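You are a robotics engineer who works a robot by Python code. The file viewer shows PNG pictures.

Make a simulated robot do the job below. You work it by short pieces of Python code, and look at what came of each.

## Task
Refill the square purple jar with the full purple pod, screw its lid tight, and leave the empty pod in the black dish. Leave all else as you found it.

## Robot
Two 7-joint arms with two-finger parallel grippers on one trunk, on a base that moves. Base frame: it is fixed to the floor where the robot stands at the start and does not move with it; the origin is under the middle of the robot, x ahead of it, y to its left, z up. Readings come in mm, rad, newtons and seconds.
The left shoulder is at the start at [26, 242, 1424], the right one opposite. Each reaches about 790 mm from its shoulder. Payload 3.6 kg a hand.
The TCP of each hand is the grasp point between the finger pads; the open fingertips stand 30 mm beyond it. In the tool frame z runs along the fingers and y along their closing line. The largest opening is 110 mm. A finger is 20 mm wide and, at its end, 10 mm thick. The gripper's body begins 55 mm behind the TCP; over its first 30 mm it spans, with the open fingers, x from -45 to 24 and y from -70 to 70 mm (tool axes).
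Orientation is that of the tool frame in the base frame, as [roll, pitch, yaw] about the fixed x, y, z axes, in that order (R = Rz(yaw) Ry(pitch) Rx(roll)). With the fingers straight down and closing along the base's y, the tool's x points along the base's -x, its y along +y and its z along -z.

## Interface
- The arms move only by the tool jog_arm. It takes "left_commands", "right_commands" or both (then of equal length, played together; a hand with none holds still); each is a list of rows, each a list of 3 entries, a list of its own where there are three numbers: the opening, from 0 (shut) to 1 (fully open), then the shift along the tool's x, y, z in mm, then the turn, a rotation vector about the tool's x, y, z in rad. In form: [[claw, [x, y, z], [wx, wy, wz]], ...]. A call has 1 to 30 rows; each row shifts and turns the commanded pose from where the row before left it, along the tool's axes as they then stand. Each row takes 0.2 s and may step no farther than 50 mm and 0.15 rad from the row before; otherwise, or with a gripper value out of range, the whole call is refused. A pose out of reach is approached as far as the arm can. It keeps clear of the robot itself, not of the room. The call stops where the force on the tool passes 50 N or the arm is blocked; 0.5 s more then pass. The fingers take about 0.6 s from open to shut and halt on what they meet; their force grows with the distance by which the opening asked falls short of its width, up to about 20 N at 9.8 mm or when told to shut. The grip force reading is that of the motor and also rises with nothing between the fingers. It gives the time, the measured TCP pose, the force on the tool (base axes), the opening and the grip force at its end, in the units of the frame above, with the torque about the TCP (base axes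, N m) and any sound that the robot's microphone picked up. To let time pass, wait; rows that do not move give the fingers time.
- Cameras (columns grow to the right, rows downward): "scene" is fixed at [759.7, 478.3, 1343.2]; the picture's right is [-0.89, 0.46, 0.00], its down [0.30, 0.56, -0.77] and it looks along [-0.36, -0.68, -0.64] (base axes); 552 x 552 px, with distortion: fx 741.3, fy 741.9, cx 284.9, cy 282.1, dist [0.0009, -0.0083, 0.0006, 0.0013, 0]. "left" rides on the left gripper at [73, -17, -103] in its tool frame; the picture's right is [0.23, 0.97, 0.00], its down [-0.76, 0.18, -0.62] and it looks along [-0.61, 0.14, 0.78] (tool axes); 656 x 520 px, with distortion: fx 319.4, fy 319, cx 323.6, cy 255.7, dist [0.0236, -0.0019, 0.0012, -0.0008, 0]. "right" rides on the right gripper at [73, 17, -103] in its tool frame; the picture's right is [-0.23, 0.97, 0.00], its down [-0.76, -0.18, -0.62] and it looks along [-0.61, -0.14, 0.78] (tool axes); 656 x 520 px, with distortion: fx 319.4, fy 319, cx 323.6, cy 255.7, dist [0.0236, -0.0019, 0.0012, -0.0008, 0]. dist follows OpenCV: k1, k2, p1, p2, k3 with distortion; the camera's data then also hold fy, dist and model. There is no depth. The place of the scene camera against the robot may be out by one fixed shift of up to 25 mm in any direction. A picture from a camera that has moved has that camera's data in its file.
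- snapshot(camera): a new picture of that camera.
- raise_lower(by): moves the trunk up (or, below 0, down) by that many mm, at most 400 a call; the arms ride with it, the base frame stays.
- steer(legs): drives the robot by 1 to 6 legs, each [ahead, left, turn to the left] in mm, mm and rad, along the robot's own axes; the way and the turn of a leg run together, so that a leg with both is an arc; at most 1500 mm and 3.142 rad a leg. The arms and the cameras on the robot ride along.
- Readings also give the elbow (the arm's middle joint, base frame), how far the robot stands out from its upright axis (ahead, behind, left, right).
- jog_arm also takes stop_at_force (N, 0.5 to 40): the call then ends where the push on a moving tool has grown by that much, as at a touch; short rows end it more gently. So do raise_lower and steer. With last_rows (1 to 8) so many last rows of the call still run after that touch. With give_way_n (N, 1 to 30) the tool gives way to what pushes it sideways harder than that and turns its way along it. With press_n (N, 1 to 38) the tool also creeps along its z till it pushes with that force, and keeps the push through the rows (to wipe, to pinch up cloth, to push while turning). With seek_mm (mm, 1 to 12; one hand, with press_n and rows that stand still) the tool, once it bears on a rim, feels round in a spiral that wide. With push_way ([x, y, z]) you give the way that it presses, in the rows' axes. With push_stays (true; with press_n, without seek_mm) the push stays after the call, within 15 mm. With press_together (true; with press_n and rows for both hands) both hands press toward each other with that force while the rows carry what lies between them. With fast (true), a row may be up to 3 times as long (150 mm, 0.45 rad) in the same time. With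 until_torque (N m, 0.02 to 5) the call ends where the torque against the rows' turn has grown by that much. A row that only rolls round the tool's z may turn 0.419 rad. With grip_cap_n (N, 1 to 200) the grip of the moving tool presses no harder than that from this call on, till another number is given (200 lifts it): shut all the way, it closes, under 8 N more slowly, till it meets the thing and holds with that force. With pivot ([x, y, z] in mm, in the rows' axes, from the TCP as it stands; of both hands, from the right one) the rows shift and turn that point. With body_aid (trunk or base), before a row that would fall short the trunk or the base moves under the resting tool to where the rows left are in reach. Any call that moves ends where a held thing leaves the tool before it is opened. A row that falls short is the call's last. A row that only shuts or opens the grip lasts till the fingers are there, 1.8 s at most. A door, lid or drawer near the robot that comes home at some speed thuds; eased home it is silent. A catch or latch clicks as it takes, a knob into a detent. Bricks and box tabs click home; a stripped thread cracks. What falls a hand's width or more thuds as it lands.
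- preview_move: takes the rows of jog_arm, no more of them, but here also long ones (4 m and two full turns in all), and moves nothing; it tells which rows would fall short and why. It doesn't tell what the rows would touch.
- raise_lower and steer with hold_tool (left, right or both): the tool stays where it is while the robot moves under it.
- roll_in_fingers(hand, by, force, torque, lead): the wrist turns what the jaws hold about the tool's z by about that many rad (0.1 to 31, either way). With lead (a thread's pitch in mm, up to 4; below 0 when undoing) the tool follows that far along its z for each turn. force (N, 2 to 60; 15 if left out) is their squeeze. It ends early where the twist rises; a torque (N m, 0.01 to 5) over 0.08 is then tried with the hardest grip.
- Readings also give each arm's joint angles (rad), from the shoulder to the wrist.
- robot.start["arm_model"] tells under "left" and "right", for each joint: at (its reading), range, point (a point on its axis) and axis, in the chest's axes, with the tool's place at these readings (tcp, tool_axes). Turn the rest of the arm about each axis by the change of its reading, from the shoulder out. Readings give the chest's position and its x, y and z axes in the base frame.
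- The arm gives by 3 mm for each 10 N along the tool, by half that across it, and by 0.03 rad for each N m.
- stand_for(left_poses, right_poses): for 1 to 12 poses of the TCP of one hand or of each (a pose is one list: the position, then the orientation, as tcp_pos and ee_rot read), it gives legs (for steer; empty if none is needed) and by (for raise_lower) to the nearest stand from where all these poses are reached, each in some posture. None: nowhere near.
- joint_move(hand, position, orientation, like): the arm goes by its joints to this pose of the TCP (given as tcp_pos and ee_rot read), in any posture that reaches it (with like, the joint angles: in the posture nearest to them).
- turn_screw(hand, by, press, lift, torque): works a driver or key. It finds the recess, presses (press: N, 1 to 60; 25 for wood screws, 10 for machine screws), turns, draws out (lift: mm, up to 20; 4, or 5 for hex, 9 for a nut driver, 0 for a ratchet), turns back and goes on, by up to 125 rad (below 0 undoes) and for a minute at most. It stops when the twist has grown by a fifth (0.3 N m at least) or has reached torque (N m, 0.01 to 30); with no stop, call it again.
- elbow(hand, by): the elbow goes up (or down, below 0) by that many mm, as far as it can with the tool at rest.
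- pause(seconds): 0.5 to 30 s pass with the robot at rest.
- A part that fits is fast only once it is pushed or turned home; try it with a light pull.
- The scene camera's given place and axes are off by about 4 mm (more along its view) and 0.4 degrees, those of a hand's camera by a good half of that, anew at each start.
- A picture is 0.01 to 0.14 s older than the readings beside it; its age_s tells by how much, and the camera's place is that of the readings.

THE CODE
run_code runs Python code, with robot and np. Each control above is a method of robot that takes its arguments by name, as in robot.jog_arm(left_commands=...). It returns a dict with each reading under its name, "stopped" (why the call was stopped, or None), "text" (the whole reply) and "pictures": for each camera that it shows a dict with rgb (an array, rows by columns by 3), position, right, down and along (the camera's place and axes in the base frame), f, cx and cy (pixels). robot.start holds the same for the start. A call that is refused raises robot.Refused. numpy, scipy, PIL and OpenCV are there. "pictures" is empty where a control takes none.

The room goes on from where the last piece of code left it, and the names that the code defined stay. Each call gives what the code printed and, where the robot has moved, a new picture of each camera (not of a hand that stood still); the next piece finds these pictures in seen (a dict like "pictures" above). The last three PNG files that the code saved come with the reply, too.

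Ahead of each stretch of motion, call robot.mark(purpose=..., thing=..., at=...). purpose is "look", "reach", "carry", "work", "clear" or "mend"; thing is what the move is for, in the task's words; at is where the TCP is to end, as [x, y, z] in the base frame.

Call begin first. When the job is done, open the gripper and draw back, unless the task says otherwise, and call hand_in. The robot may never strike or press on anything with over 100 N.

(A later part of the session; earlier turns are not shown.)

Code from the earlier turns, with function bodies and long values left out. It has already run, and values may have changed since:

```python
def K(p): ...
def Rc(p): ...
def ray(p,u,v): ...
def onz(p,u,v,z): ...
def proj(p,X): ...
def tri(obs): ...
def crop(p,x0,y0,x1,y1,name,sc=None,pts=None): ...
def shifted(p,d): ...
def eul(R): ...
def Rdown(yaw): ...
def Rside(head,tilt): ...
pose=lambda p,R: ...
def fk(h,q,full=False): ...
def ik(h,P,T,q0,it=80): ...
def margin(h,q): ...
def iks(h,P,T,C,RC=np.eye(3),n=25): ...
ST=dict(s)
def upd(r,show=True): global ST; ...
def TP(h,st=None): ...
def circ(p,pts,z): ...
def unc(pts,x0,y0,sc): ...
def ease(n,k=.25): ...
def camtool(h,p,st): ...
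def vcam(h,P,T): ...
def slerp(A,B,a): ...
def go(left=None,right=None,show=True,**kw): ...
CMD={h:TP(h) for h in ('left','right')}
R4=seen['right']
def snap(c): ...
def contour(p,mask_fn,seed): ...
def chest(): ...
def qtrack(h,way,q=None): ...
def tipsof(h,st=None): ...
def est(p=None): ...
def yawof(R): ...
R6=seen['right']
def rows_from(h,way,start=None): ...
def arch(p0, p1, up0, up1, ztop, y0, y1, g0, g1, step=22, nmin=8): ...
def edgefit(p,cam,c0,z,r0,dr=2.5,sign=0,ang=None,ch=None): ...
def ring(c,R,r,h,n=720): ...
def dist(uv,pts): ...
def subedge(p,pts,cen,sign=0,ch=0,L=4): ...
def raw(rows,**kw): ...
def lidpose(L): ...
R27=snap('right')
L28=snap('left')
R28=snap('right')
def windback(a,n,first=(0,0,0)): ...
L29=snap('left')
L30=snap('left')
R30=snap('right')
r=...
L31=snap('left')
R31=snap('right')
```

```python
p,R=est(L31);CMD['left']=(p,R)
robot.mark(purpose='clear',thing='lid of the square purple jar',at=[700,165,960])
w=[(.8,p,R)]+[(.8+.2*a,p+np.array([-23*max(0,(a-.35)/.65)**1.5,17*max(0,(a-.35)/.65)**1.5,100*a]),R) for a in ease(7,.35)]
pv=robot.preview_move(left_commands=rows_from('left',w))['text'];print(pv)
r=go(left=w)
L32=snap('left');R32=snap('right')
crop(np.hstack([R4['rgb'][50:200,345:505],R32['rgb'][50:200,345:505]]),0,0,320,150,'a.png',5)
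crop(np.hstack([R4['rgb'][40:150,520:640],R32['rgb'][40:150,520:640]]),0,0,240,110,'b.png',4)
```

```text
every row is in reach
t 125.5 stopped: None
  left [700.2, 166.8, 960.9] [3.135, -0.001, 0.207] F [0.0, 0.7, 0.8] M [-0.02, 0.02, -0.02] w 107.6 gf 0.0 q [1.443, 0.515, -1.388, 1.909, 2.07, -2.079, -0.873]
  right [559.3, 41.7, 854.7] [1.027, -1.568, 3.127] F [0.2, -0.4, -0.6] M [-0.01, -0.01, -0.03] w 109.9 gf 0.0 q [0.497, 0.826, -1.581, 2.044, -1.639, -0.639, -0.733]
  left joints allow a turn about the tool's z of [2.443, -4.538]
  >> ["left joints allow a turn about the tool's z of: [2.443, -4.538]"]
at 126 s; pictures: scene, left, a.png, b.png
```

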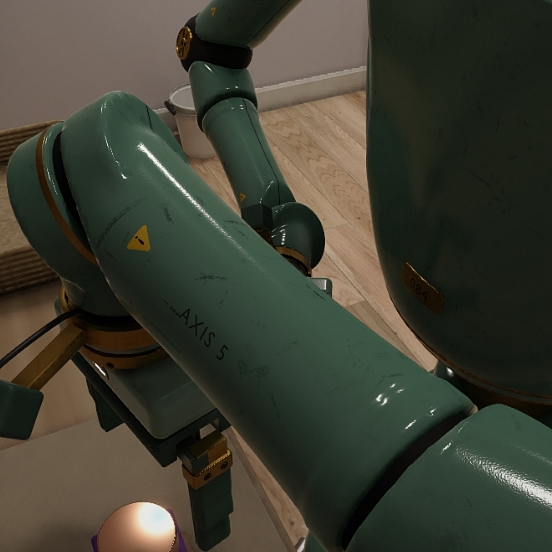

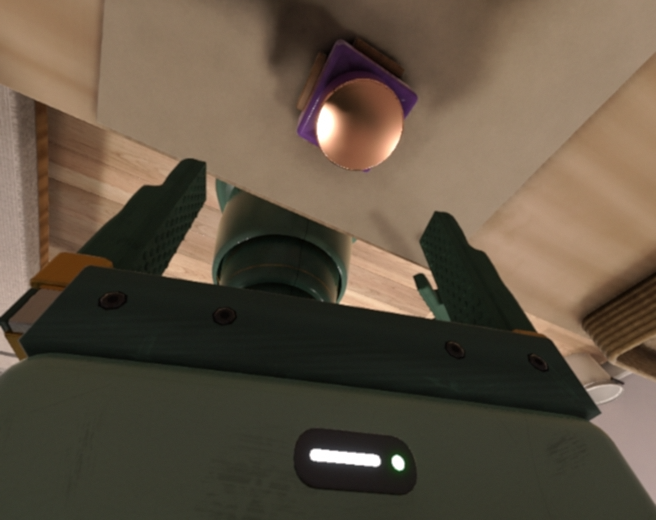

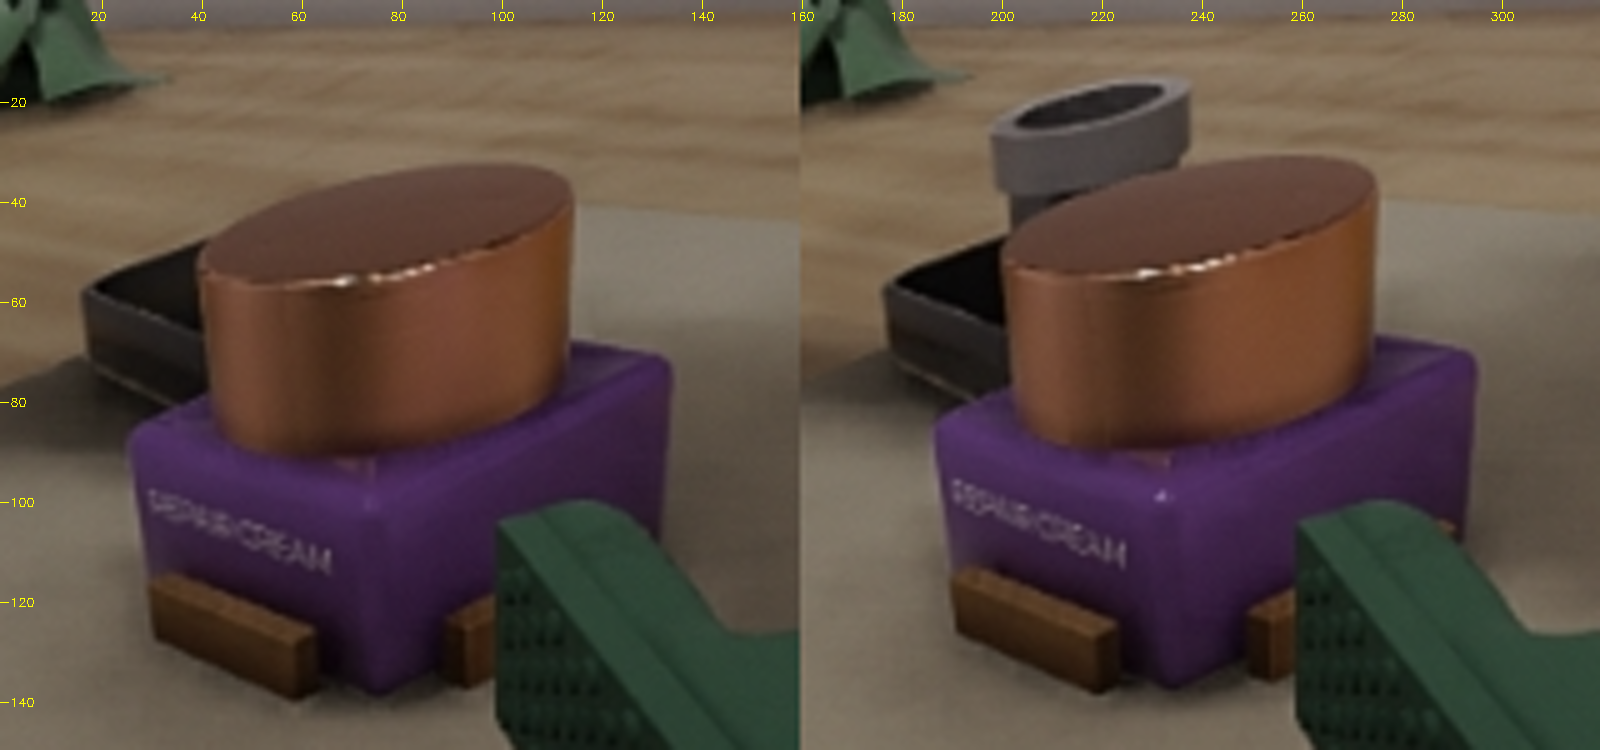

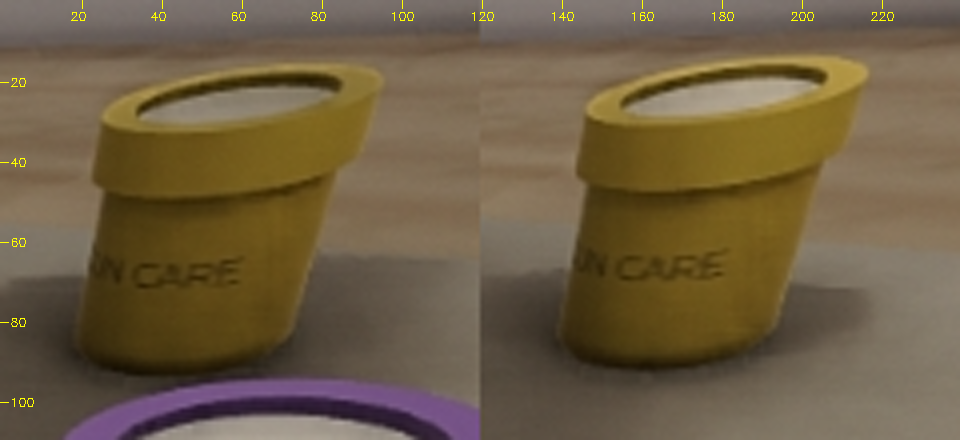

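Request:
hand_in()

```text
Handed in.
```

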